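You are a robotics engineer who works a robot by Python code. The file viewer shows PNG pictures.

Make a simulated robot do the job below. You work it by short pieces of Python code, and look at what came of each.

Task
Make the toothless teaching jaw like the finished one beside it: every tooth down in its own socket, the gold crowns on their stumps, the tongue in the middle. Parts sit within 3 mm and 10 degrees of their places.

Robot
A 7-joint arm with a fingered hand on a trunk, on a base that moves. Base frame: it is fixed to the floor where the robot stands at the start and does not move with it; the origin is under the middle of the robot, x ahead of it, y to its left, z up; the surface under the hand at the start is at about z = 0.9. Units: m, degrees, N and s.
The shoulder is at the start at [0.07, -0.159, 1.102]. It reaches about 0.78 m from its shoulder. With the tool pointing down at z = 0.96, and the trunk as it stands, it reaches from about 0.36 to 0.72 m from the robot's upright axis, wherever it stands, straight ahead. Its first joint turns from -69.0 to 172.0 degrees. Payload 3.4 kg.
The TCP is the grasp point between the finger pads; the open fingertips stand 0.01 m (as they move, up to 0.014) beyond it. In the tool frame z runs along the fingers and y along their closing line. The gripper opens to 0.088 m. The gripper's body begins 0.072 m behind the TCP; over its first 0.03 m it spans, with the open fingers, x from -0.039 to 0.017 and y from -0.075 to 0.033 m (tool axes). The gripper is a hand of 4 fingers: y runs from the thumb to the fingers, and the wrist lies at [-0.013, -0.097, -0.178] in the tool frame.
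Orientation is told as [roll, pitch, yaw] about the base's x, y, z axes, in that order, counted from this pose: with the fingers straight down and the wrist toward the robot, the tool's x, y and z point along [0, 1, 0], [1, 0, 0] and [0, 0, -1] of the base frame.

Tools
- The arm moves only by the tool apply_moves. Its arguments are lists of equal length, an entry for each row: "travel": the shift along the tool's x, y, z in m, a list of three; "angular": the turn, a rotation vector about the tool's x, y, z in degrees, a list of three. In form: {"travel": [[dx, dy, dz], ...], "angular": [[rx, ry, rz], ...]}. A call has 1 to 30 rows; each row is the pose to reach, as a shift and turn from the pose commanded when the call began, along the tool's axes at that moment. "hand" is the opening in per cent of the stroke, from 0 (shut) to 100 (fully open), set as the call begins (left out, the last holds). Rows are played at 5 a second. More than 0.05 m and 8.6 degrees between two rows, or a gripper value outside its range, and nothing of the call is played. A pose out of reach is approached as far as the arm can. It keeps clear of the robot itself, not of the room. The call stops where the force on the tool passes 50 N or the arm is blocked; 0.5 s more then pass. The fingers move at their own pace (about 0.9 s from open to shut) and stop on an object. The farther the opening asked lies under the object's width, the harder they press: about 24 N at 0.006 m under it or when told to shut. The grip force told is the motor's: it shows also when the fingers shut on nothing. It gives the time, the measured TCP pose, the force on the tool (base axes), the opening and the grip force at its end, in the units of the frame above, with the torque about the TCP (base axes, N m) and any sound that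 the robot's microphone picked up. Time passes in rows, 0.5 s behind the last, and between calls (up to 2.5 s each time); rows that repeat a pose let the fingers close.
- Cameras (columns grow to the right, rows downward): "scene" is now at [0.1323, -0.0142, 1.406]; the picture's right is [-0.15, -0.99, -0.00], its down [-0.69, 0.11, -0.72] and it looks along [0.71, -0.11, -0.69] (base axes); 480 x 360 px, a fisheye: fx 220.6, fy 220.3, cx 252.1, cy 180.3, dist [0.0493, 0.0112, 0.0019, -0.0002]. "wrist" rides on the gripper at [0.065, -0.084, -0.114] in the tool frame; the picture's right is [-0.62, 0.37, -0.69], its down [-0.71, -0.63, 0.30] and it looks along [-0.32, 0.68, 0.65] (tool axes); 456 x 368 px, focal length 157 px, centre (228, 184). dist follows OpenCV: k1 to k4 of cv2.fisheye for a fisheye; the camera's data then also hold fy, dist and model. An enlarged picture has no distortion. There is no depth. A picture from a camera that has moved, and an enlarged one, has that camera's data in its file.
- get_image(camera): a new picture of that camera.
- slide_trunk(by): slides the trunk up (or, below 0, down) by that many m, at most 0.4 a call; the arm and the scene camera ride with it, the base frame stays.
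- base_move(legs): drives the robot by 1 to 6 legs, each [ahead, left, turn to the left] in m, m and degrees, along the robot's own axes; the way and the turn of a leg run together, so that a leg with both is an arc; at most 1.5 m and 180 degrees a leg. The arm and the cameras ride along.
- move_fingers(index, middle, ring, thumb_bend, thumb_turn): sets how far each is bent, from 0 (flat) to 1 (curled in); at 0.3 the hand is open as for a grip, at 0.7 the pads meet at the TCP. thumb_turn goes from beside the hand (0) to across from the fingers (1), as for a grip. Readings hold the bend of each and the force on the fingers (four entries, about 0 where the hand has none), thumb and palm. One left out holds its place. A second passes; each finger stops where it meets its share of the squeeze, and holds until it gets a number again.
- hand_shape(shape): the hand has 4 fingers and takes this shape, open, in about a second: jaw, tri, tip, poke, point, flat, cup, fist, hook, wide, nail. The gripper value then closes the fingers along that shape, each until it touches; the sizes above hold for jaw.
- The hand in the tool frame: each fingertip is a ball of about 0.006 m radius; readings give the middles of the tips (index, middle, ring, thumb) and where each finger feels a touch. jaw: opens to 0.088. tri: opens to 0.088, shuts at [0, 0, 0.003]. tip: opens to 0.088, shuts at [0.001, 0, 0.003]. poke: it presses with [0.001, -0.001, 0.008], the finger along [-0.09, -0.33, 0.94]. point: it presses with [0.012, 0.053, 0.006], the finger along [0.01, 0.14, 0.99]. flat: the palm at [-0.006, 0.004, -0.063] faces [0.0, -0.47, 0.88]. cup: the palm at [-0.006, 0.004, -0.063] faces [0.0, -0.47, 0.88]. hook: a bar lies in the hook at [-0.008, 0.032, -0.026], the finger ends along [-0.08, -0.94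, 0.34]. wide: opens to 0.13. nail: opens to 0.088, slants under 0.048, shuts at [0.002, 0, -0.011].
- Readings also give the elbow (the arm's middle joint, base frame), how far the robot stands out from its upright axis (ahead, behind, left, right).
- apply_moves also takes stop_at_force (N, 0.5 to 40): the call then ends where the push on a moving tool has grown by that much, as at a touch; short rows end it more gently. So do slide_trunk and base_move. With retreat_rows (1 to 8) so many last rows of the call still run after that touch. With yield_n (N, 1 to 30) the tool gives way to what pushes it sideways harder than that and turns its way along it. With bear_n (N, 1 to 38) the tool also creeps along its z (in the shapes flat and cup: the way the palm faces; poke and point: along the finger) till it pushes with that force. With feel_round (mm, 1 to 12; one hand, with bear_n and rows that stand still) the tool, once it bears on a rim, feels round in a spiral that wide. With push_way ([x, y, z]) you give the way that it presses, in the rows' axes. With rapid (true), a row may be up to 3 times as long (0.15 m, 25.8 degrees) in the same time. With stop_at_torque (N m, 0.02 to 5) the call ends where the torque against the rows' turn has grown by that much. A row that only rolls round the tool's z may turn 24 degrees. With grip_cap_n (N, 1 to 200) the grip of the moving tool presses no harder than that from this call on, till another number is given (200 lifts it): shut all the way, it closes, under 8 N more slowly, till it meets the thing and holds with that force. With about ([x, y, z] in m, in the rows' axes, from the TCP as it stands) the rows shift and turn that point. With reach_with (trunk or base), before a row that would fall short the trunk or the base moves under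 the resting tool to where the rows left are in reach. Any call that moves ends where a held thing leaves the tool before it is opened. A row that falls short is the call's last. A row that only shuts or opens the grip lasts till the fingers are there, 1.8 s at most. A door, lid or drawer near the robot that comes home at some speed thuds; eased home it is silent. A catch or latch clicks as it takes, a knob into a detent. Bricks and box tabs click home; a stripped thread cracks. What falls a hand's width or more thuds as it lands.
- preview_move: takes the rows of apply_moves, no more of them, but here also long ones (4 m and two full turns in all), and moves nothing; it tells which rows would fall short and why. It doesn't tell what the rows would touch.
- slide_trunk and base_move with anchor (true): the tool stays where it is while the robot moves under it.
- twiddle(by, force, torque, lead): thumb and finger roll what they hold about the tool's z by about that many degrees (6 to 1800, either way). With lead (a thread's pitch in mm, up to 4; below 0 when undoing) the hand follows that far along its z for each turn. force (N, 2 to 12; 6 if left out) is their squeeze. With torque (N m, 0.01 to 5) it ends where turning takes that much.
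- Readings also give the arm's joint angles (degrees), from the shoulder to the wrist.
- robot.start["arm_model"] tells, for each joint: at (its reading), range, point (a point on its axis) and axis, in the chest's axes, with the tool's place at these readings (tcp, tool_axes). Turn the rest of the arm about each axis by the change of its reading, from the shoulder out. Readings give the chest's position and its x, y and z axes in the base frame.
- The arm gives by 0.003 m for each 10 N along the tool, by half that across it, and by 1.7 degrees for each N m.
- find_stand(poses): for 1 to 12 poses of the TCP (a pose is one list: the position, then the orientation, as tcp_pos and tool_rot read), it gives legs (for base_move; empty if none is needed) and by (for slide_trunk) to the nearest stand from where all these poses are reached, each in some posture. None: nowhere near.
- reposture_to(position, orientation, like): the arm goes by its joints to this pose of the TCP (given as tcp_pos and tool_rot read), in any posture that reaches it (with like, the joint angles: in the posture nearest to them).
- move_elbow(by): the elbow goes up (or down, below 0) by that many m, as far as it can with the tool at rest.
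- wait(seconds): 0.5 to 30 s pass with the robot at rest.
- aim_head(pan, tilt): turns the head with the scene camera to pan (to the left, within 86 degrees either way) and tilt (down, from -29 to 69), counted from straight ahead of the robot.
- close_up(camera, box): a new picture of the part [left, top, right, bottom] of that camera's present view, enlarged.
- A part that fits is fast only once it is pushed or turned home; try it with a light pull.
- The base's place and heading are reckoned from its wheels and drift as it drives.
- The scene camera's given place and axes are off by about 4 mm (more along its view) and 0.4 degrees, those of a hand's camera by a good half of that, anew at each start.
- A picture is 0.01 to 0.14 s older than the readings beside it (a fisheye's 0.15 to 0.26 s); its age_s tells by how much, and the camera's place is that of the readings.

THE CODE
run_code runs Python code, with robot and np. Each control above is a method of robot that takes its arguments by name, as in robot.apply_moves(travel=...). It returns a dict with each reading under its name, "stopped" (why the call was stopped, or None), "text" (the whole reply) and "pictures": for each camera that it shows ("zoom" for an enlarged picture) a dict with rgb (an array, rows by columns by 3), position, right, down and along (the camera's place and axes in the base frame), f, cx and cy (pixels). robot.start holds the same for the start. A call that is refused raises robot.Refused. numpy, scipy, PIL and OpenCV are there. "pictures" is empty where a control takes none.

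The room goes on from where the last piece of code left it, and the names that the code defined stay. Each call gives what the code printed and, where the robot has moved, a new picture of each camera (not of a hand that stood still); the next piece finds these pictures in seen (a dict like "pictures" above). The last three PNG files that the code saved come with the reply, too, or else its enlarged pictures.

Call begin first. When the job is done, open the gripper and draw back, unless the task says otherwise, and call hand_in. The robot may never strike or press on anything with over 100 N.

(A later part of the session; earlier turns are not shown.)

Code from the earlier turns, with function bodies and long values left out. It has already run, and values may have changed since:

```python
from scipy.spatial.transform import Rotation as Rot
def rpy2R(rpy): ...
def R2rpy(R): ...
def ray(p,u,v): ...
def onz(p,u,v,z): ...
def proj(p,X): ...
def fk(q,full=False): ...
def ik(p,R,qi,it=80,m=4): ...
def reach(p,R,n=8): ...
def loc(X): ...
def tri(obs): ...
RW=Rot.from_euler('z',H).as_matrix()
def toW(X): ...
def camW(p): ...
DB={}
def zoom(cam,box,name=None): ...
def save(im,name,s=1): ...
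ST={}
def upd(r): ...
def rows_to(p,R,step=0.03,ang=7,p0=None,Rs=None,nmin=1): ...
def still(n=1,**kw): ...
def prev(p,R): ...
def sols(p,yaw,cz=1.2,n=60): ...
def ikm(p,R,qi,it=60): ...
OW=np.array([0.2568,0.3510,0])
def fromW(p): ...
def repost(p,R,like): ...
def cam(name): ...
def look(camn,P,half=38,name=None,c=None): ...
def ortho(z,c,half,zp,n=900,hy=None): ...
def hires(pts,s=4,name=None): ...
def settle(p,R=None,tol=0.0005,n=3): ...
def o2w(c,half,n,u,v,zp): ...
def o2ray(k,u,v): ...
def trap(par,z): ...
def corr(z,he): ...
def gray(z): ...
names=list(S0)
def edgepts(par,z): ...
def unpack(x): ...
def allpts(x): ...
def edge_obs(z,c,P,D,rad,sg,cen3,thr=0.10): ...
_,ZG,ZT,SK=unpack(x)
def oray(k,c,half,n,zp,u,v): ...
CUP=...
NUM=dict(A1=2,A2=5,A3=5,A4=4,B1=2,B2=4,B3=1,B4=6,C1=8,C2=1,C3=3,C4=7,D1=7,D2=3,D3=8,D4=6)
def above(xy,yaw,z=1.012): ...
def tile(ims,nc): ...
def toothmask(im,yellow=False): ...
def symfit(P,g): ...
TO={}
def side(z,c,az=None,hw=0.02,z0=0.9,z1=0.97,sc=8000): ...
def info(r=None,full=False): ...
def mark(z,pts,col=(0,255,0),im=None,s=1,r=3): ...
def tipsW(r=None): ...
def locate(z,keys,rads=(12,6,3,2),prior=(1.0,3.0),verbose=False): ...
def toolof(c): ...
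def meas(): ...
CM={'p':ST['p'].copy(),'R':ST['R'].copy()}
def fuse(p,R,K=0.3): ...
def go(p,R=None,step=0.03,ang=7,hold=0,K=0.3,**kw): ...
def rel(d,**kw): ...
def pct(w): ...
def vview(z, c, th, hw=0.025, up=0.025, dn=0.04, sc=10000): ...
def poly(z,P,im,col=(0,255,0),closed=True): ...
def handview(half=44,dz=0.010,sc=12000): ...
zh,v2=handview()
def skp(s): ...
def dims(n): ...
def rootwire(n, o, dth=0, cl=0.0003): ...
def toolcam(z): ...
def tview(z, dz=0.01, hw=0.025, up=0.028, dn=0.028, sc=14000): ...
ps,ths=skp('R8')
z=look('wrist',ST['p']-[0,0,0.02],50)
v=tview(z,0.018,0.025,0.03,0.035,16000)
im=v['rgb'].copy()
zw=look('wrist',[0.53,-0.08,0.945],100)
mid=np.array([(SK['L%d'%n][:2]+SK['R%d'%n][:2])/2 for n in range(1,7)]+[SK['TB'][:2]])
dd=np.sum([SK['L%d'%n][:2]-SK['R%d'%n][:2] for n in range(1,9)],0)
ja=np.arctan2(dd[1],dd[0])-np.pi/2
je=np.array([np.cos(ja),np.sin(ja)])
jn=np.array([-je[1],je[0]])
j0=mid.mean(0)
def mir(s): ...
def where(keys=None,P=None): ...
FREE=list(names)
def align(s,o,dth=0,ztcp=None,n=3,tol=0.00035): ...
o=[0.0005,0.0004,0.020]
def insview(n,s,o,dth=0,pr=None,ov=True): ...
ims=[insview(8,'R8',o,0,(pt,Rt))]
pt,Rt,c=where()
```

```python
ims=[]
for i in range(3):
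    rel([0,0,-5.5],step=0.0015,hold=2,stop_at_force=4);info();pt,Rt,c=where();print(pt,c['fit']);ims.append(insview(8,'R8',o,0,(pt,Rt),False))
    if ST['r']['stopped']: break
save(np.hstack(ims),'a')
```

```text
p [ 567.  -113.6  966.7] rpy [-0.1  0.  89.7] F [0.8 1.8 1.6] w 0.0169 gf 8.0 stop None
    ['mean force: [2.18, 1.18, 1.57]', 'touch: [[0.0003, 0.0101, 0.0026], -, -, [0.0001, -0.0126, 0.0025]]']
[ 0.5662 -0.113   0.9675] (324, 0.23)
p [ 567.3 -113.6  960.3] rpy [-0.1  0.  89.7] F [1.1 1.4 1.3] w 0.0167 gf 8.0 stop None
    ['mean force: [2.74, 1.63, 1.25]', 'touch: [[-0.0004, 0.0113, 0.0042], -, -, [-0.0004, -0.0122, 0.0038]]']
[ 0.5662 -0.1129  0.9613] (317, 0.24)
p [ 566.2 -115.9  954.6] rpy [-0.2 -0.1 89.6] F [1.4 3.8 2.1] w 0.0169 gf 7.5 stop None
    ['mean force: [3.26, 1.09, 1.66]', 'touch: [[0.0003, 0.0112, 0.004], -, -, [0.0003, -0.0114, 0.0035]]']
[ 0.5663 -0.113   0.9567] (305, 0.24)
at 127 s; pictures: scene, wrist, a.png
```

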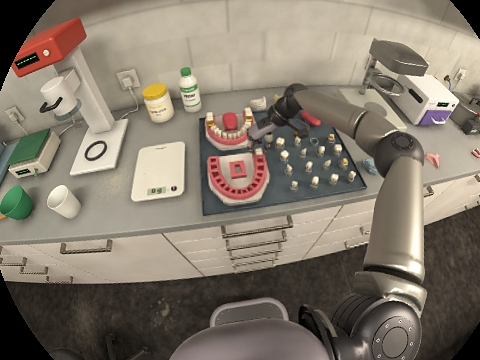

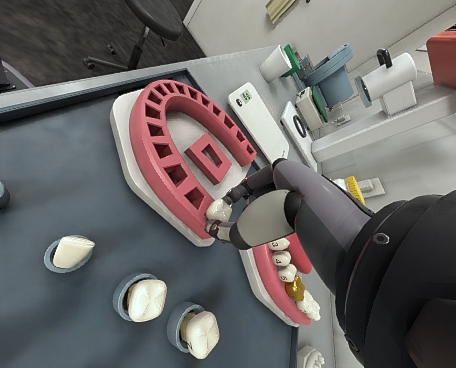

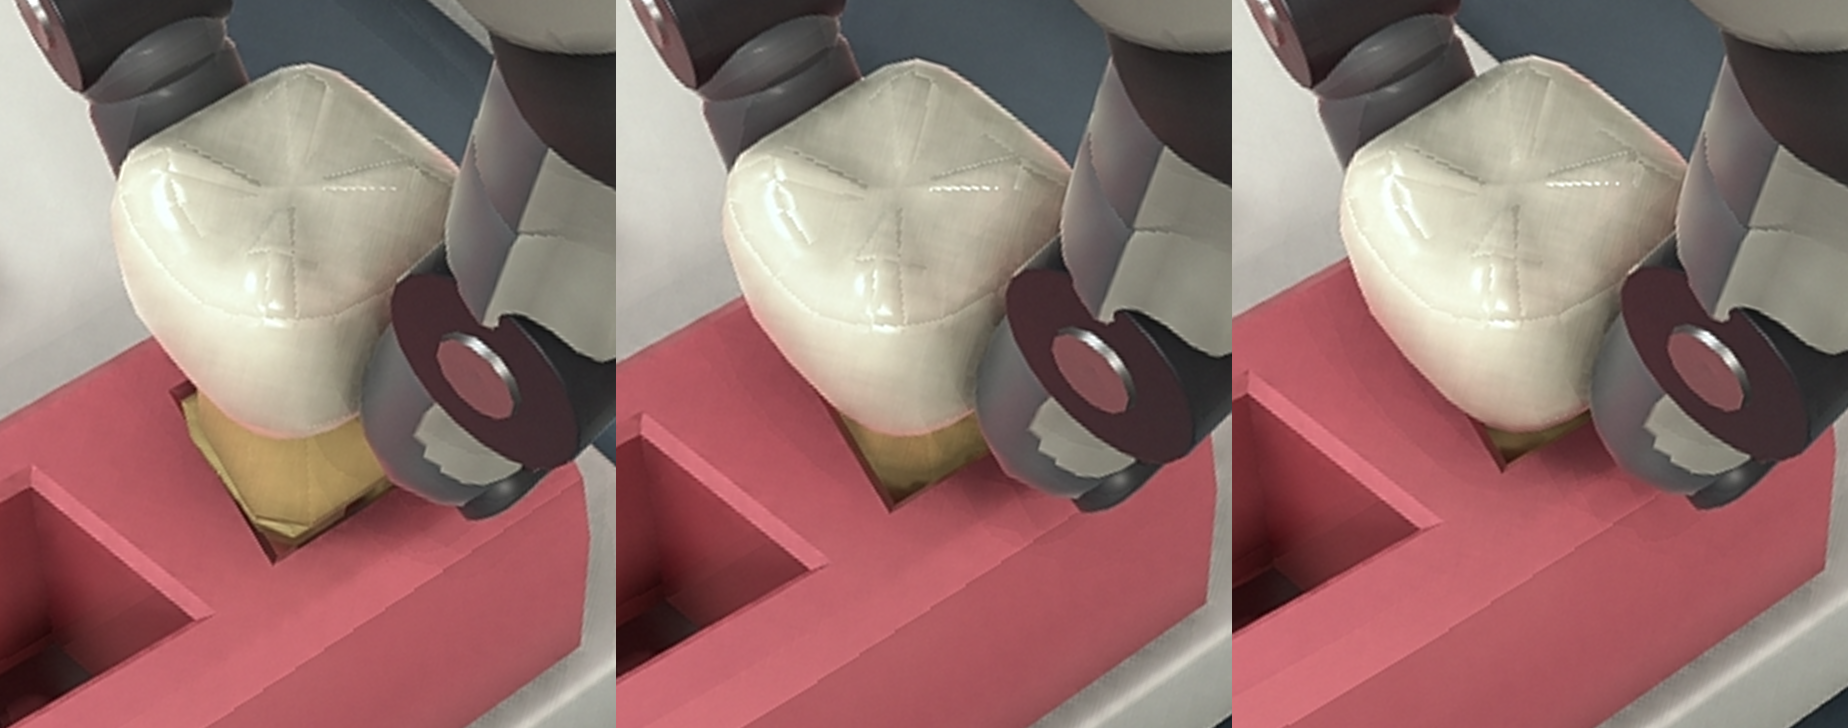

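```python
def meanF(r=None):
    r=r or ST['r'];return np.array(r['mean force'])@RW if 'mean force' in r else ST['F']
rel([0.6,0.6,0],hold=4);print(meanF())
ims=[]
for i in range(3):
    rel([0,0,-1.2],step=0.0006,hold=3,stop_at_force=5);info();pt,Rt,c=where();print(pt,c['fit'],meanF());ims.append(insview(8,'R8',o,0,(pt,Rt),False))
    if ST['r']['stopped'] or meanF()[2]>3: break
save(np.hstack(ims),'a')
```

```text
[2.3669 2.1136 2.28  ]
p [ 566.2 -115.8  954.4] rpy [-0.2 -0.2 89.6] F [3.9 1.8 5. ] w 0.0169 gf 8.5 stop None
    ['mean force: [3.02, 0.4, 4.22]', 'touch: [[0.0012, 0.0124, 0.0054], -, -, [-0.0004, -0.0109, 0.0023]]']
[ 0.5663 -0.1129  0.9565] (303, 0.25) [2.5651 1.6433 4.22  ]
at 129 s; pictures: scene, wrist, a.png
```

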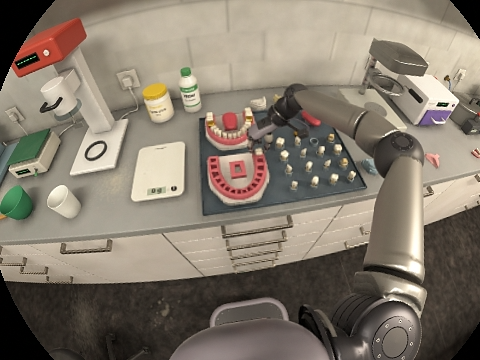

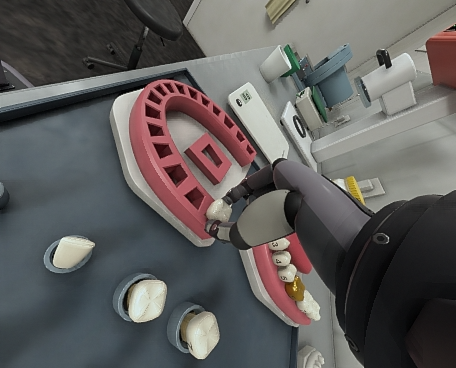

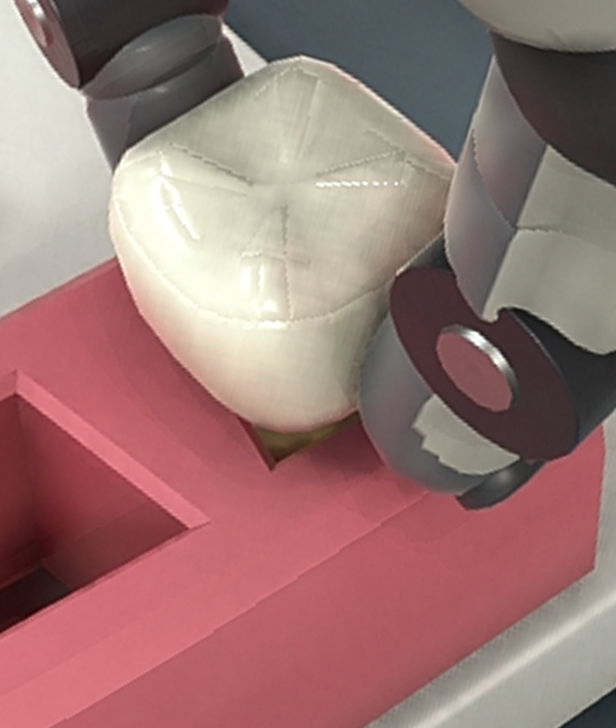

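```python
rel([0,0,1.0],hold=1);still(4,hand=pct(0.032));info(full=True)
im1=insview(8,'R8',o,0,None,False)
rel([0,0,40],step=0.008,hold=1);FREE.remove('R8')
go([0.56,-0.06,1.01],70,hold=2);pt,Rt,c=where();print(c['fit'],c['x'])
z=look('wrist',[*SK['R8'][:2],0.955],38);z=corr(z,c['x']*1e-3)
s1=side(z,SK['R8'][:2],None,0.025,0.93,0.98,12000)
save(np.hstack([im1[:600],s1]),'a')
```

```text
p [ 566.3 -115.5  954.5] rpy [-0.2 -0.2 89.6] F [-0.4  0.6  0.7] w 0.0334 gf 0.0 stop None
    ['mean force: [0.23, 0.03, 0.35]']
   q [102.3, 36.9, 63.2, 66.2, -35.5, -64.1, -77.9] tips [0.0001, 0.0231, 0.0032] [-0.0013, -0.021, 0.0021] ff [0.0, 0.0, 0.0, 0.0, 0.0, 0.1] trunk 0.062
(368, 0.04) [-0.3913  0.0247 -0.4717  4.2567  0.8057  2.2525]
at 135 s; pictures: scene, wrist, a.png
```

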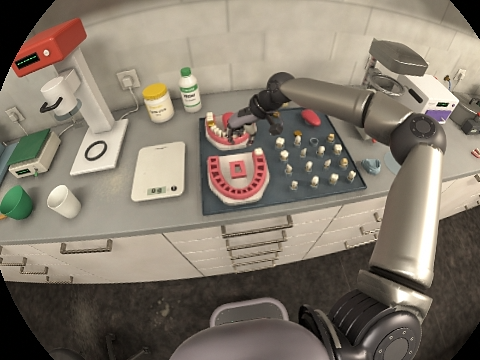

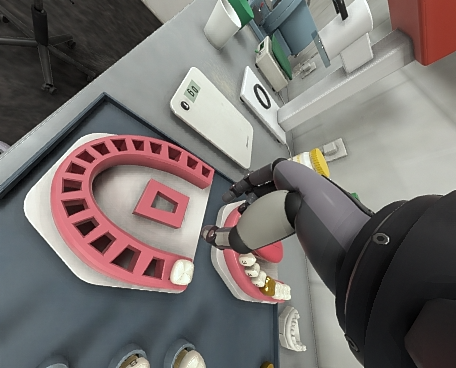

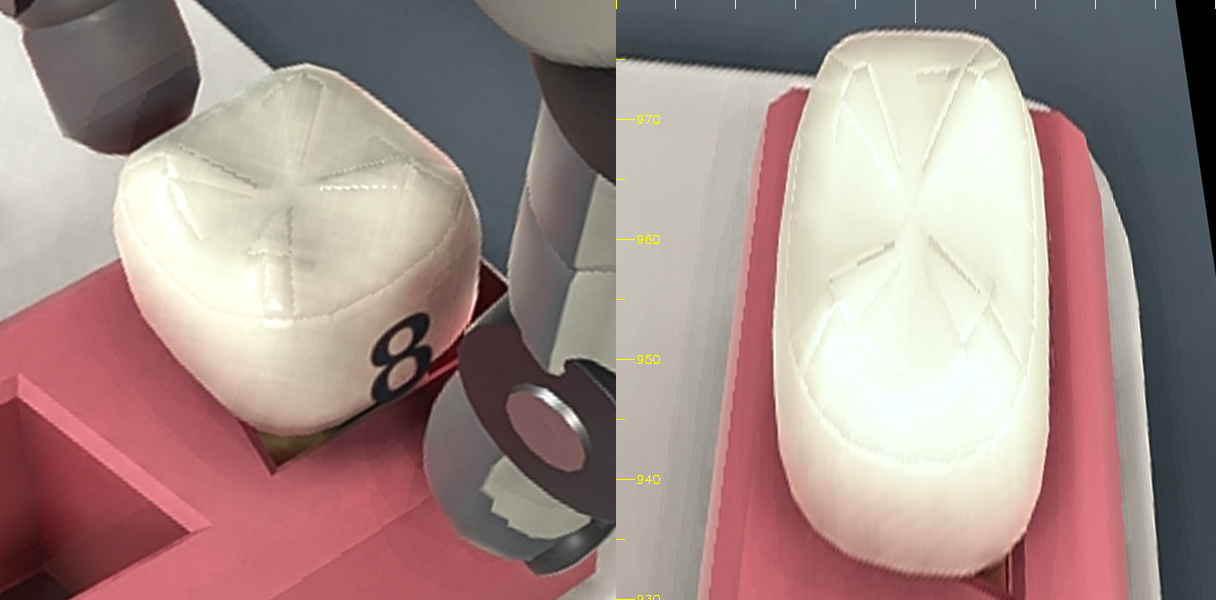

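```python
go([0.47,-0.29,1.01],30,hold=2);za=look('wrist',[*SK['R8'][:2],0.955],45,'cmpa')
go([0.66,-0.29,1.01],30,hold=2);zb=look('wrist',[SK['R8'][0]+0.19,SK['R8'][1],0.955],45,'cmpb')
hires([[0.62,0.05,0.95],[0.8,0.05,0.95],[0.62,-0.14,0.93],[0.8,-0.14,0.93]],4,'ref1')
va=vview(za,[*SK['R8'][:2],0.955],0,0.04,0.03,0.03,10000);vb=vview(zb,[SK['R8'][0]+0.19,SK['R8'][1],0.955],0,0.04,0.03,0.03,10000)
save(np.hstack([va['rgb'],vb['rgb']]),'a');save(ortho(DB['ref1'],[0.71,-0.05],0.11,0.949,900),'b')
```

```text
at 140 s; pictures: scene, wrist, a.png, b.png
```

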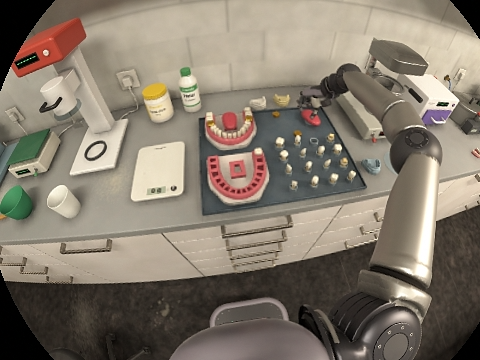

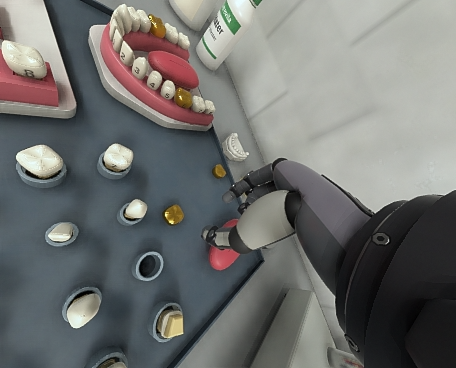

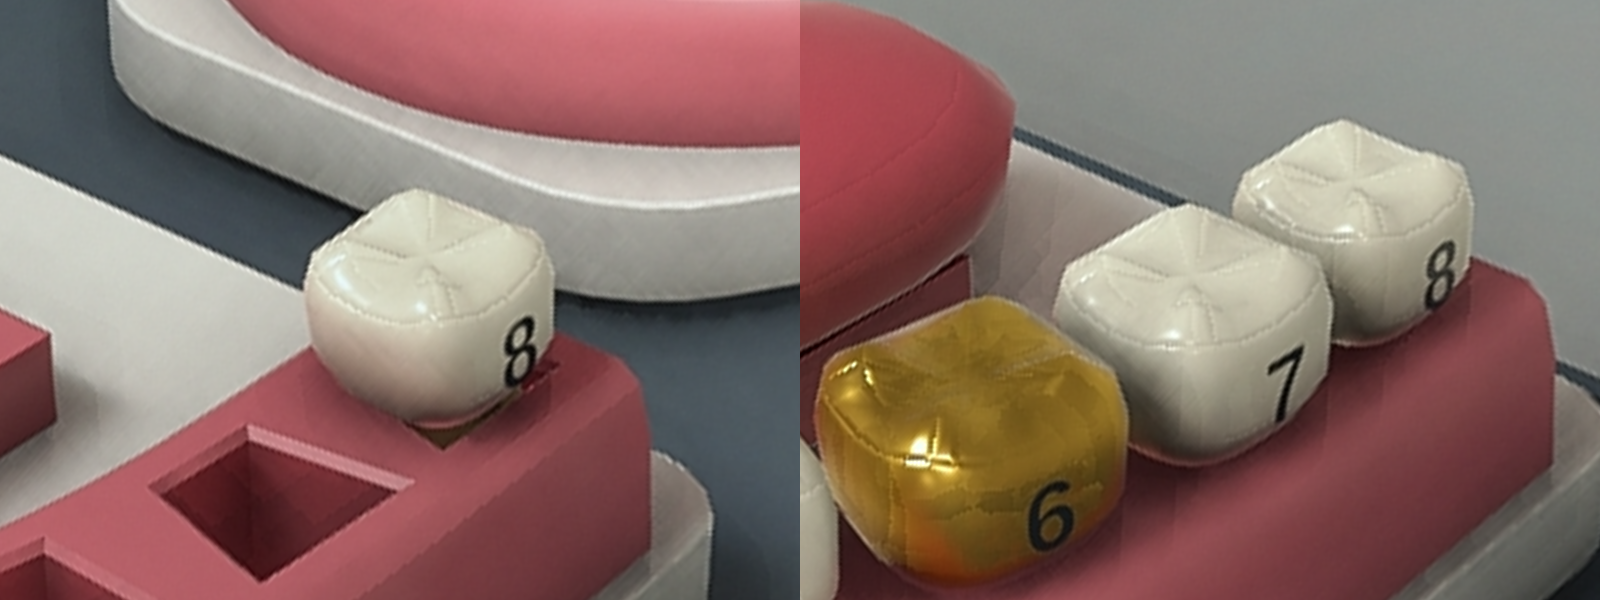

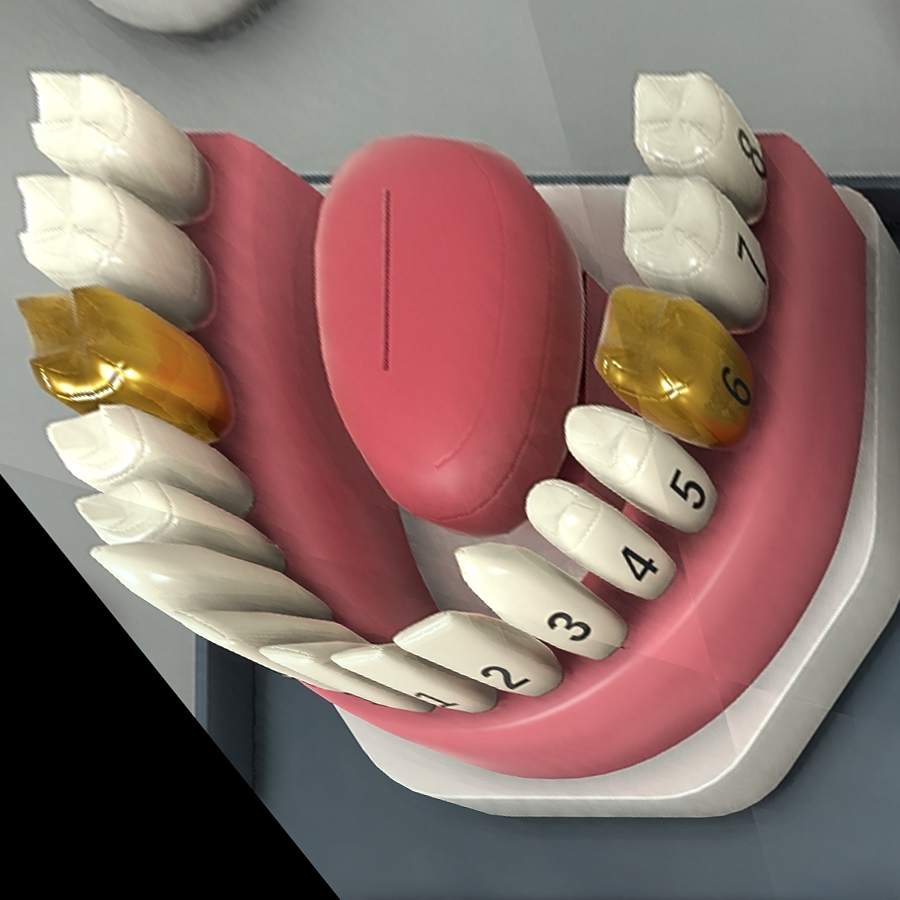

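```python
ZJ=0.919;HOLD={}
def est():
    c=cam('wrist');pc,Rc=toolof(c);return (pc+ST['p'])/2
def pick(k,zg,cap=8,dy=0.0,op=None,th=None,c=None,close=True):
    th=TO[k]['th'] if th is None else th;c=CUP[k] if c is None else c;R=rpy2R([0,0,th])
    tgt=np.array([*c,zg])+R@[0,dy+0.0008,0]
    op=op or (TO[k]['d']+0.014)
    if CM['p'][2]<1.015: go([*CM['p'][:2],1.02])
    go([*tgt[:2],1.02],R,hand=pct(op));go([*tgt[:2],0.975],R,hold=2,K=0.5)
    go(tgt+[0,0,0.008],R,step=0.008,hold=2,stop_at_force=4,K=0.5)
    if ST['r']['stopped']: info();return False
    go(tgt,R,step=0.004,hold=2,stop_at_force=4,K=0.0)
    if ST['r']['stopped']: info();return False
    e=tgt-est();print('pick err',(e*1e3).round(1))
    if np.abs(e).max()>0.0008: go(CM['p']+e*0.7,K=0,hold=2);e=tgt-est();print('pick err',(e*1e3).round(1))
    HOLD.clear();HOLD.update(k=k,n=NUM.get(k),zg=zg-e[2]*0.6,pre=insview(0,0,0,ov=False))
    if close: grab(cap)
    return True
def grab(cap,lift=36):
    still(7,hand=0,grip_cap_n=cap);info(full=True);HOLD['mid']=insview(0,0,0,ov=False)
    rel([0,0,lift],step=0.006,hold=2);info()
def inhand(o=None,dth=0,name='a'):
    o=np.array([0,0,HOLD['zg']-ZJ]) if o is None else np.array(o)
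    z=look('wrist',ST['p']+ST['R']@[0,0,0.009],42);v=tview(z,0.009,0.022,0.026,0.026,14000);HOLD['v']=v;im=v['rgb'].copy()
    W=rootwire(HOLD['n'],o,dth);poly(v,W,im);print('o',o*1e3,'corners',proj(v,W).round().tolist())
    save(np.hstack([HOLD['pre'],HOLD['mid'],im]),name)
pick('D1',0.938) and inhand()
```

```text
pick err [1.  0.1 0.3]
pick err [ 0.1  0.3 -0. ]
p [ 616.7 -197.   937.8] rpy [ 0.3 -0.2 53.2] F [-0.8  0.4 -0.4] w 0.0222 gf 8.3 stop None
    ['mean force: [0.02, -0.04, 0.16]', 'touch: [[0.001, 0.0127, 0.0028], -, -, [0.0003, -0.0115, 0.0034]]']
   q [104.1, 42.5, 55.1, 64.4, -37.6, -46.1, -54.6] tips [0.0004, 0.0159, 0.0033] [0.0, -0.0163, 0.0009] ff [7.0, 0.0, 0.0, 0.1, 6.9, 0.0] trunk 0.062
p [ 616.5 -196.9  974.3] rpy [ 0.3 -0.2 53.2] F [-0.3 -0.3 -0.3] w 0.0222 gf 7.8 stop None
    ['mean force: [-0.25, -0.03, -0.25]', 'touch: [[-0.0002, 0.0131, 0.0023], -, -, [-0.0005, -0.0123, 0.0029]]']
o [ 0.      0.     19.0052] corners [[275.0, 579.0], [467.0, 458.0], [305.0, 353.0], [185.0, 423.0]]
at 151 s; pictures: scene, wrist, a.png
```

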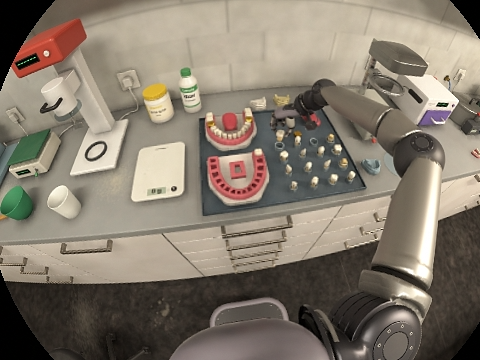

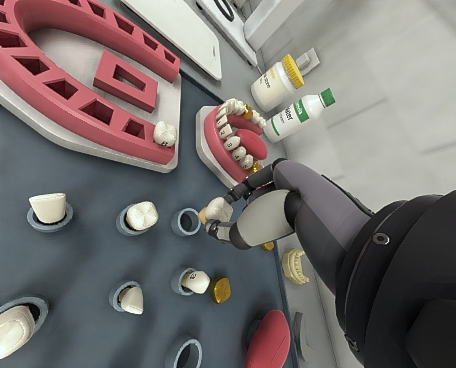

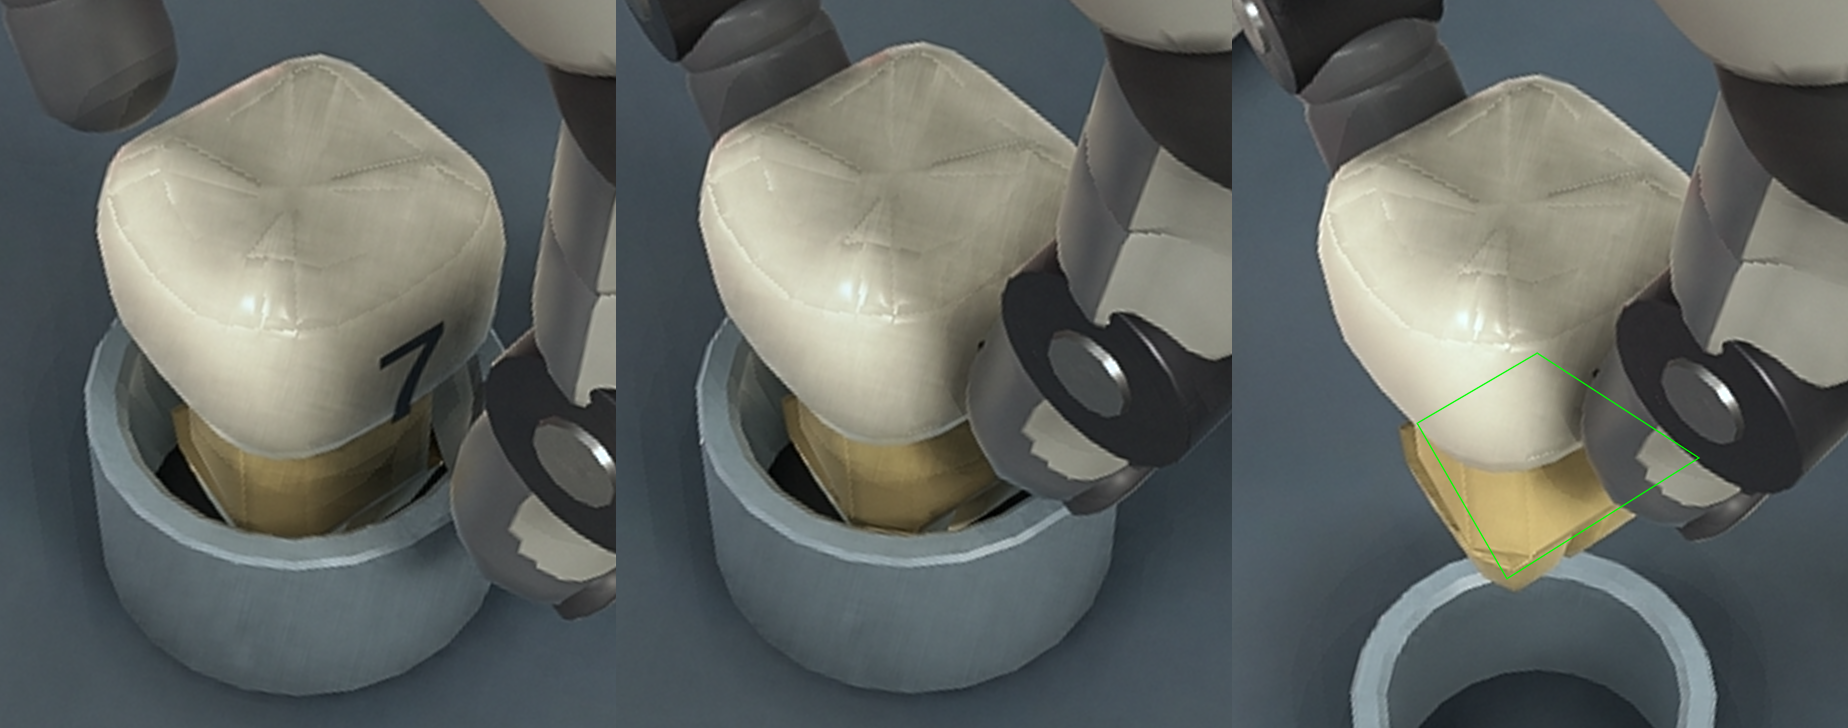

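```python
def ofrom(u,v_,dth=0,zj=None):
    v=HOLD['v'];zj=HOLD['zg']-ZJ if zj is None else zj
    P=onz(v,u+1,v_-5,zj);return P-rootwire(HOLD['n'],[0,0,0],dth)[3]
def hover(s,o,dth=0):
    ps,ths=skp(s);R=rpy2R([0,0,ths-dth]);o=np.array(o);zh=0.9494+o[2]+0.0135
    if CM['p'][2]<1.02: go([*CM['p'][:2],1.03])
    xy=(ps-R@o)[:2];go([*xy,1.03],R,ang=6);go([*xy,zh+0.012],R,hold=1);go([*xy,zh],R,step=0.006,hold=2,stop_at_force=3,K=0.0)
    if ST['r']['stopped']: info()
    pt,Rt=align(s,o,dth,zh,n=2,tol=0.0005);HOLD.update(s=s,o=o,dth=dth,z=pt[2],ims=[insview(HOLD['n'],s,o,dth,(pt,Rt))])
def relieve(F0,lim=1.0):
    F=meanF()-F0;d=np.clip(F[:2]/3.0,-lim,lim)
    if np.hypot(*F[:2])>1.2: rel([d[0],d[1],0],hold=4);print('   eased',d.round(1),'F',(meanF()-F0).round(1))
def insert(fmax=4,zseat=None):
    o=HOLD['o'];zseat=0.939+o[2] if zseat is None else zseat;F0=np.zeros(3);z=HOLD['z']
    for zt in (zseat+0.0125,zseat+0.007,zseat+0.002,zseat-0.0015):
        rel([0,0,(zt-z)*1e3],step=0.0015,hold=4,stop_at_force=fmax);r=ST['r'];F=meanF()
        pt,Rt,c=where();z=zt if not r['stopped'] else pt[2]
        print('  ins z-seat %.1f'%((pt[2]-zseat)*1e3),'F',F.round(1),'w',r['grip_width'],c['fit'],r['stopped'])
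        if zt==zseat+0.007: HOLD['ims'].append(insview(0,0,0,ov=False))
        if r['stopped'] or F[2]>3.5: break
        if zt>zseat: relieve(F0)
    HOLD['ims'].append(insview(0,0,0,ov=False));HOLD['left']=pt[2]-zseat
    return HOLD['left']<0.0025
def release(extra=0.011):
    w=ST['r']['grip_width'];rel([0,0,0.7]);still(4,hand=pct(w+extra));info()
    HOLD['ims']=HOLD['ims'][:2]+[insview(0,0,0,ov=False)]
    rel([0,0,35],step=0.007,hold=1,stop_at_force=5)
    if ST['r']['stopped']: info()
    if HOLD['s'] in FREE: FREE.remove(HOLD['s'])
def place(s,o,dth=0):
    print('o',(np.array(o)*1e3).round(1));hover(s,o,dth);ok=insert()
    if ok: release()
    save(np.hstack(HOLD['ims']),'a');return ok
place('R7',ofrom(169,428))
```

```text
o [ 0.9  0.7 19. ]
  align (390, 0.24) err [ 0.56 -1.74 -1.75] yaw -0.1 z 983.7 rp [-0.  -0.1]
  align (390, 0.25) err [-0.14 -0.09 -0.45] yaw -0.1 z 982.4 rp [ 0.  -0.2]
  ins z-seat 12.0 F [-0.   0.3 -0.1] w 0.0222 (382, 0.24) None
  ins z-seat 6.2 F [ 0.   0.3 -0. ] w 0.022 (378, 0.23) None
  ins z-seat 2.4 F [0.  1.  0.1] w 0.0221 (360, 0.24) None
  ins z-seat -1.7 F [0.4 0.3 1.1] w 0.0217 (350, 0.24) None
p [ 541.6 -115.1  956. ] rpy [ 0.1 -0.2 87.1] F [-0.5  0.6 -0.8] w 0.0332 gf 0.1 stop None
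    ['mean force: [0.3, -0.37, 0.32]']
at 169 s; pictures: scene, wrist, a.png
```

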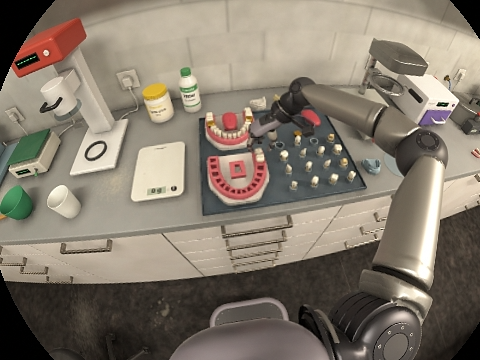

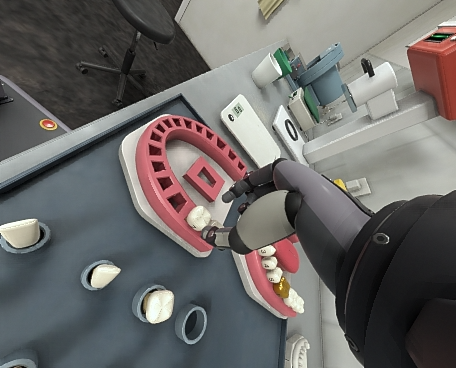

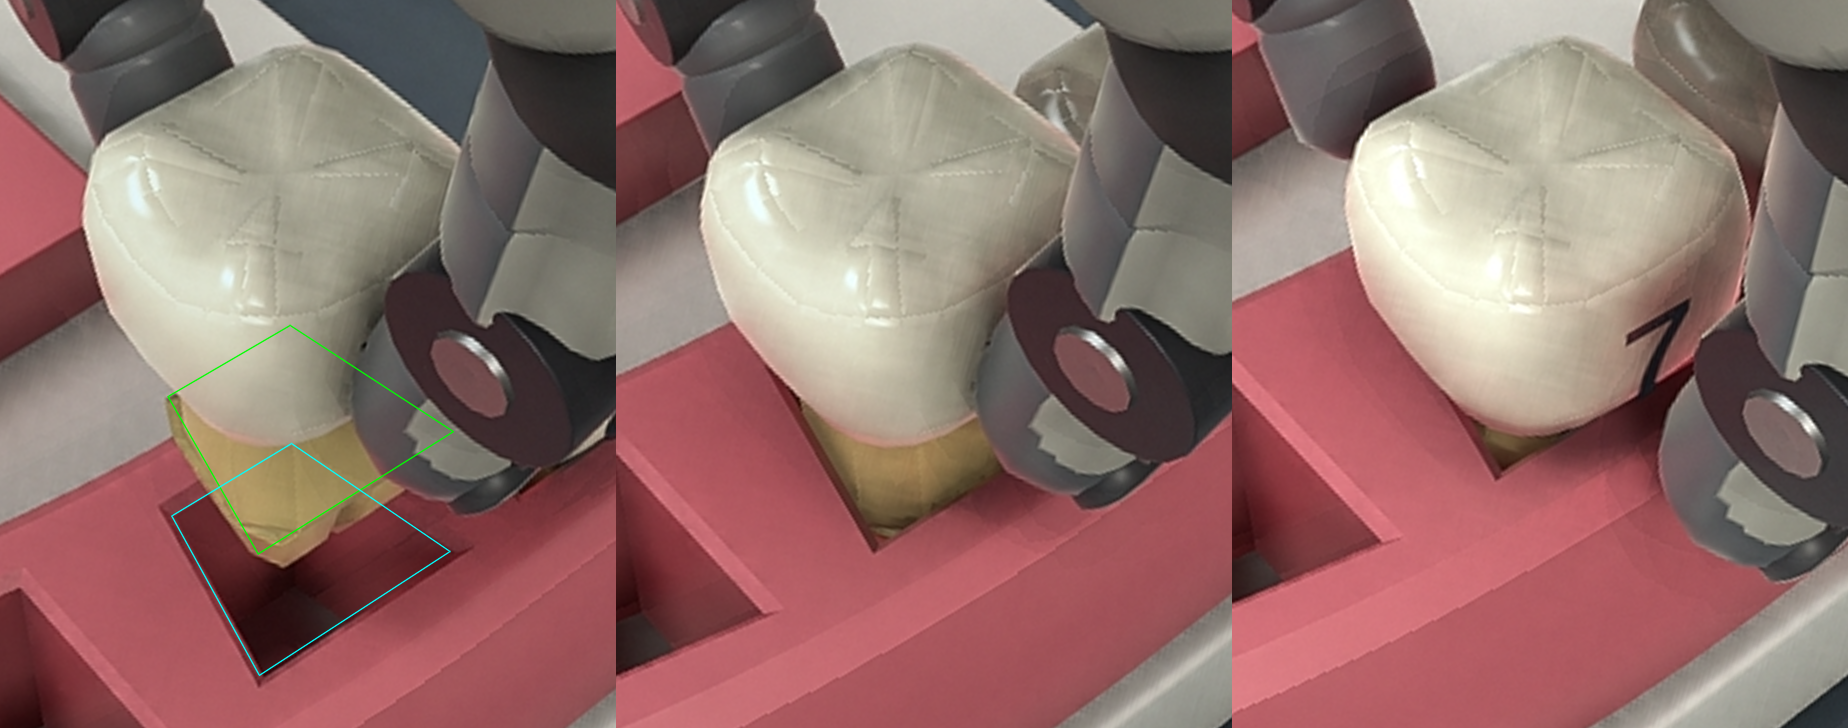

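```python
def resync(r):
    upd(r);CM['p']=ST['p'].copy();CM['R']=ST['R'].copy()
def reframe(poses):
    global OW,RW
    for rep in range(2):
        ds=[];ys=[];ps=[]
        for p_,y in poses:
            go(p_,y,hold=2);z=look('wrist',[0.52,-0.046,0.945],95);c=locate(z,FREE,rads=(16,10,6,3,2),prior=(3,5));pt,Rt=toolof(c);pg,Rg=toolof(z)
            pg=(pg+ST['p'])/2;dy=R2rpy(Rt)[2]-(R2rpy(Rg)[2]+R2rpy(ST['R'])[2])/2;ds.append(pt-pg);ys.append(dy);ps.append(pg);print(c['fit'],((pt-pg)*1e3).round(1),round(dy,2))
        d=np.mean(ds,0);d[2]=0;y=np.mean(ys);p0=np.mean(ps,0);p0[2]=0
        Q=Rot.from_euler('z',y,degrees=True).as_matrix();t=p0+d-Q@p0   # W' = Q W + t
        RW=RW@Q.T;OW=OW-RW@t;CM['p']=Q@CM['p']+t;CM['R']=Q@CM['R'];upd(ST['r']);print('shift',(d*1e3).round(1),round(y,2))
        if np.linalg.norm(d)<0.003: break
go([0.52,-0.15,1.04],50)
r=robot.base_move(legs=[[0.055,0,0]]);resync(r);print(r['robot x, y, heading'],toW(r['chest position']),r['stopped'])
reframe([([0.55,-0.07,1.02],45),([0.54,-0.08,1.02],10),([0.53,-0.05,1.02],75),([0.53,-0.08,1.02],30)])
```

```text
[0.308, 0.3278, -25.3] [ 0.0581 -0.0024  1.154 ] None
(350, 0.23) [ 0.9  0.2 -0.4] 0.08
(337, 0.21) [ 0.   1.6 -0.3] 0.1
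(373, 0.02) [0.8 0.7 0.5] 0.13
(370, 0.03) [ 0.8  1.1 -0.2] 0.12
shift [0.6 0.9 0. ] 0.11
at 181 s; pictures: scene, wrist, 410_zoom.png, 413_zoom.png, 416_zoom.png
```

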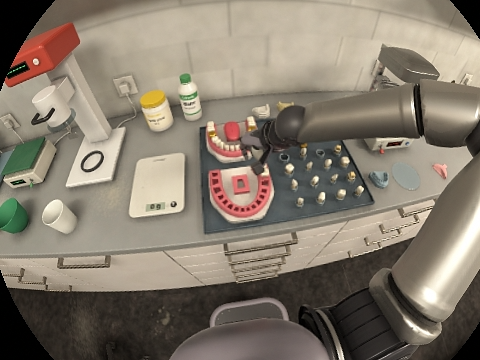

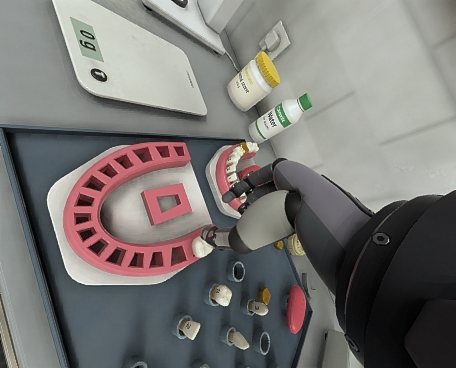

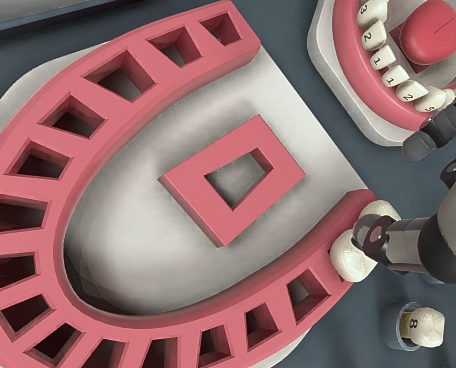

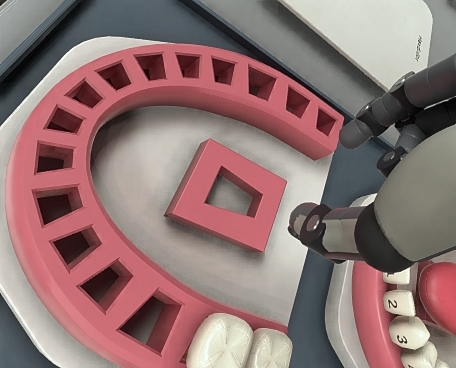

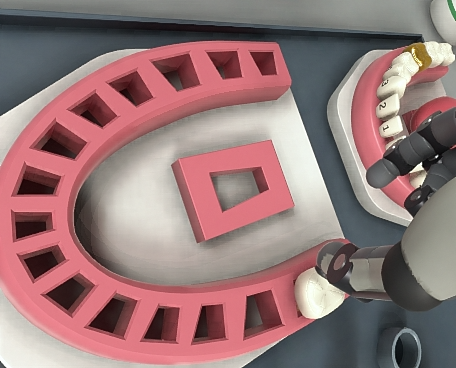

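```python
go([0.58,-0.25,1.04],20)
CUP['K1']=np.array([0.652,-0.277]);CUP['K2']=np.array([0.768,-0.226]);CUP['TG']=np.array([0.725,-0.357])
for k,y in [('C4',10),('D4',0),('K1',0)]:
    go(above(CUP[k],y),y,hold=2)
    z=look('wrist',[*CUP[k],0.93],42,'top'+k);print(k,(z['position'][:2]-CUP[k]).round(4),ST['r']['stopped'])
look('wrist',[*CUP['K2'],0.915],38,'k2a');look('wrist',[*CUP['TG'],0.935],70,'tga')
go([0.76,-0.30,1.0],-35,hold=2);info(full=True);z=look('wrist',[*CUP['K2'],0.915],42,'topK2');print(z['position']);look('wrist',[*CUP['K1'],0.915],42,'k1a')
save(tile([ortho(DB['top'+k],CUP[k],0.025,zp,500) for k,zp in(('C4',0.942),('D4',0.942),('K1',0.917),('K2',0.917))]+[ortho(DB['k2a'],CUP['K2'],0.025,0.917,500),ortho(DB['tga'],CUP['TG'],0.06,0.935,500)],3),'a')
```

```text
C4 [-0.0006 -0.0005] None
D4 [0.0006 0.0001] None
K1 [-0.0007 -0.001 ] None
p [ 760.5 -300.5 1001. ] rpy [  0.2  -0.2 -35.1] F [ 0.9 -0.1  0.3] w 0.0332 gf 0.0 stop None
    ['mean force: [-0.66, -0.3, -0.15]']
   q [114.3, 14.8, 10.3, 42.3, -43.0, -42.8, 45.7] tips [0.0009, 0.0217, 0.0025] [-0.0003, -0.0228, 0.002] ff [0.0, 0.0, 0.0, 0.0, 0.0, 0.1] trunk 0.063
[ 0.7276 -0.1999  1.1153]
at 189 s; pictures: scene, wrist, a.png
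```

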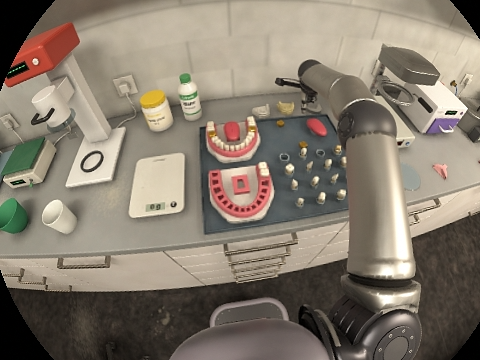

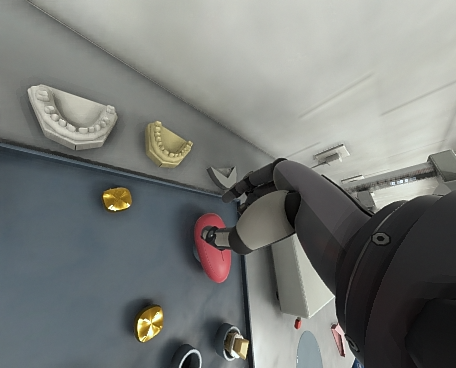

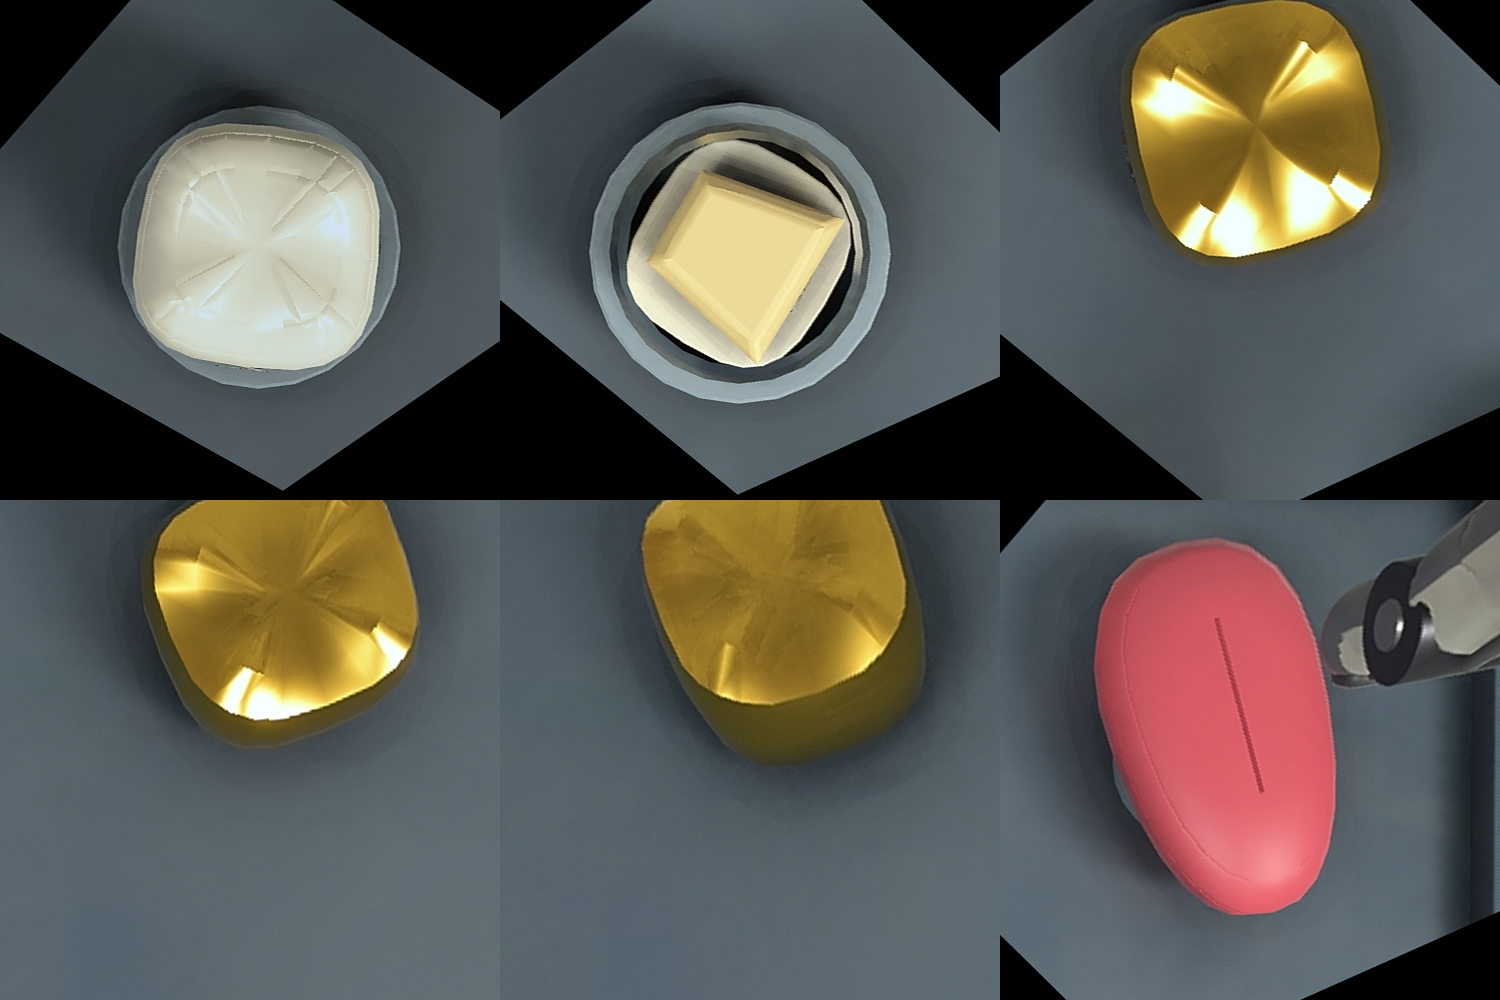

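```python
def fit_top(k,g,zp,c0=None,key=None,mask=None):
    c0=CUP[k] if c0 is None else c0;im=ortho(DB[key or 'top'+k],c0,0.02,zp,400);Hh=mask(im) if mask else toothmask(im,k in('B4','D4'))
    P=np.array([o2w(c0,0.02,400,u,v,0)[:2] for u,v in Hh]);th,c,d,w,e=symfit(P,g)
    TO[k]=dict(th=th,c=c,d=d,w=w);print(k,th,(c*1e3).round(1),((c-CUP[k])*1e3).round(1),'depth %.1f width %.1f err %.2f'%(d*1e3,w*1e3,e*1e3))
fit_top('C4',-8,0.942);fit_top('D4',59,0.942)
go([0.71,-0.21,1.01],-55,hold=2);za=look('wrist',[0.783,-0.229,0.913],38,'k2b');zb=look('wrist',[0.665,-0.277,0.913],38,'k1b')
save(np.hstack([vview(za,[0.783,-0.229,0.913],0,0.025,0.025,0.025)['rgb'],vview(zb,[0.665,-0.277,0.913],0,0.025,0.025,0.025)['rgb']]),'b');print(za['position'])
print(prev([0.783,-0.229,0.914],18))
def pick(k,zg,cap=8,dy=0.0,op=None,th=None,c=None,close=True):
    th=TO[k]['th'] if th is None else th;c=CUP[k] if c is None else c;R=rpy2R([0,0,th])
    tgt=np.array([*c,zg])+R@[-0.0003,dy-0.0003,0]
    op=op or (TO[k]['d']+0.014)
    if CM['p'][2]<1.015: go([*CM['p'][:2],1.02])
    go([*tgt[:2],1.02],R,hand=pct(op),ang=6);go([*tgt[:2],0.975],R,hold=2,K=0.5)
    if np.linalg.norm(ST['p']-[*tgt[:2],0.975])>0.004: print('not reached');return False
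    go(tgt+[0,0,0.008],R,step=0.008,hold=2,stop_at_force=4,K=0.5)
    if ST['r']['stopped']: info();return False
    go(tgt,R,step=0.004,hold=2,stop_at_force=4,K=0.0)
    if ST['r']['stopped']: info();return False
    e=tgt-est();print('pick err',(e*1e3).round(1))
    if np.abs(e).max()>0.0008: go(CM['p']+e*0.7,K=0,hold=2);e=tgt-est();print('pick err',(e*1e3).round(1))
    HOLD.clear();HOLD.update(k=k,n=NUM.get(k),zg=zg-e[2]*0.6,pre=insview(0,0,0,ov=False))
    if close: grab(cap)
    return True
pick('D4',0.9388,op=0.034,c=(CUP['D4']+TO['D4']['c'])/2,close=False) and save(HOLD['pre'],'a')
```

```text
C4 -6.75 [ 560.1 -383.8] [ 0.2 -0.8] depth 24.5 width 24.3 err 0.03
D4 59.0 [ 615.5 -382.5] [-0.4  1.2] depth 15.1 width 16.9 err 0.06
[ 0.7151 -0.1064  1.1244]
would fall short: row 10 (row 10: the arm is stretched; short by 0.005 m and 3.0 degrees; no clear posture reaches the last pose from here; it does with the base 0.1 m ahead and 0.0 to the left; it does with the tool turned by [-4.0, -30.0, 0.0] degrees about the base axes; with reach_with the robot looks for a place from which the rows are in reach)
fingertips at the last pose, as now bent (base frame): [[0.889, -0.191, 0.91], [0.863, -0.195, 0.953], [0.858, -0.208, 0.959], [0.844, -0.185, 0.911]]
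pick err [-0.8  0.9 -0. ]
pick err [-0.7  0.9 -0. ]
at 201 s; pictures: scene, wrist, b.png, a.png
```

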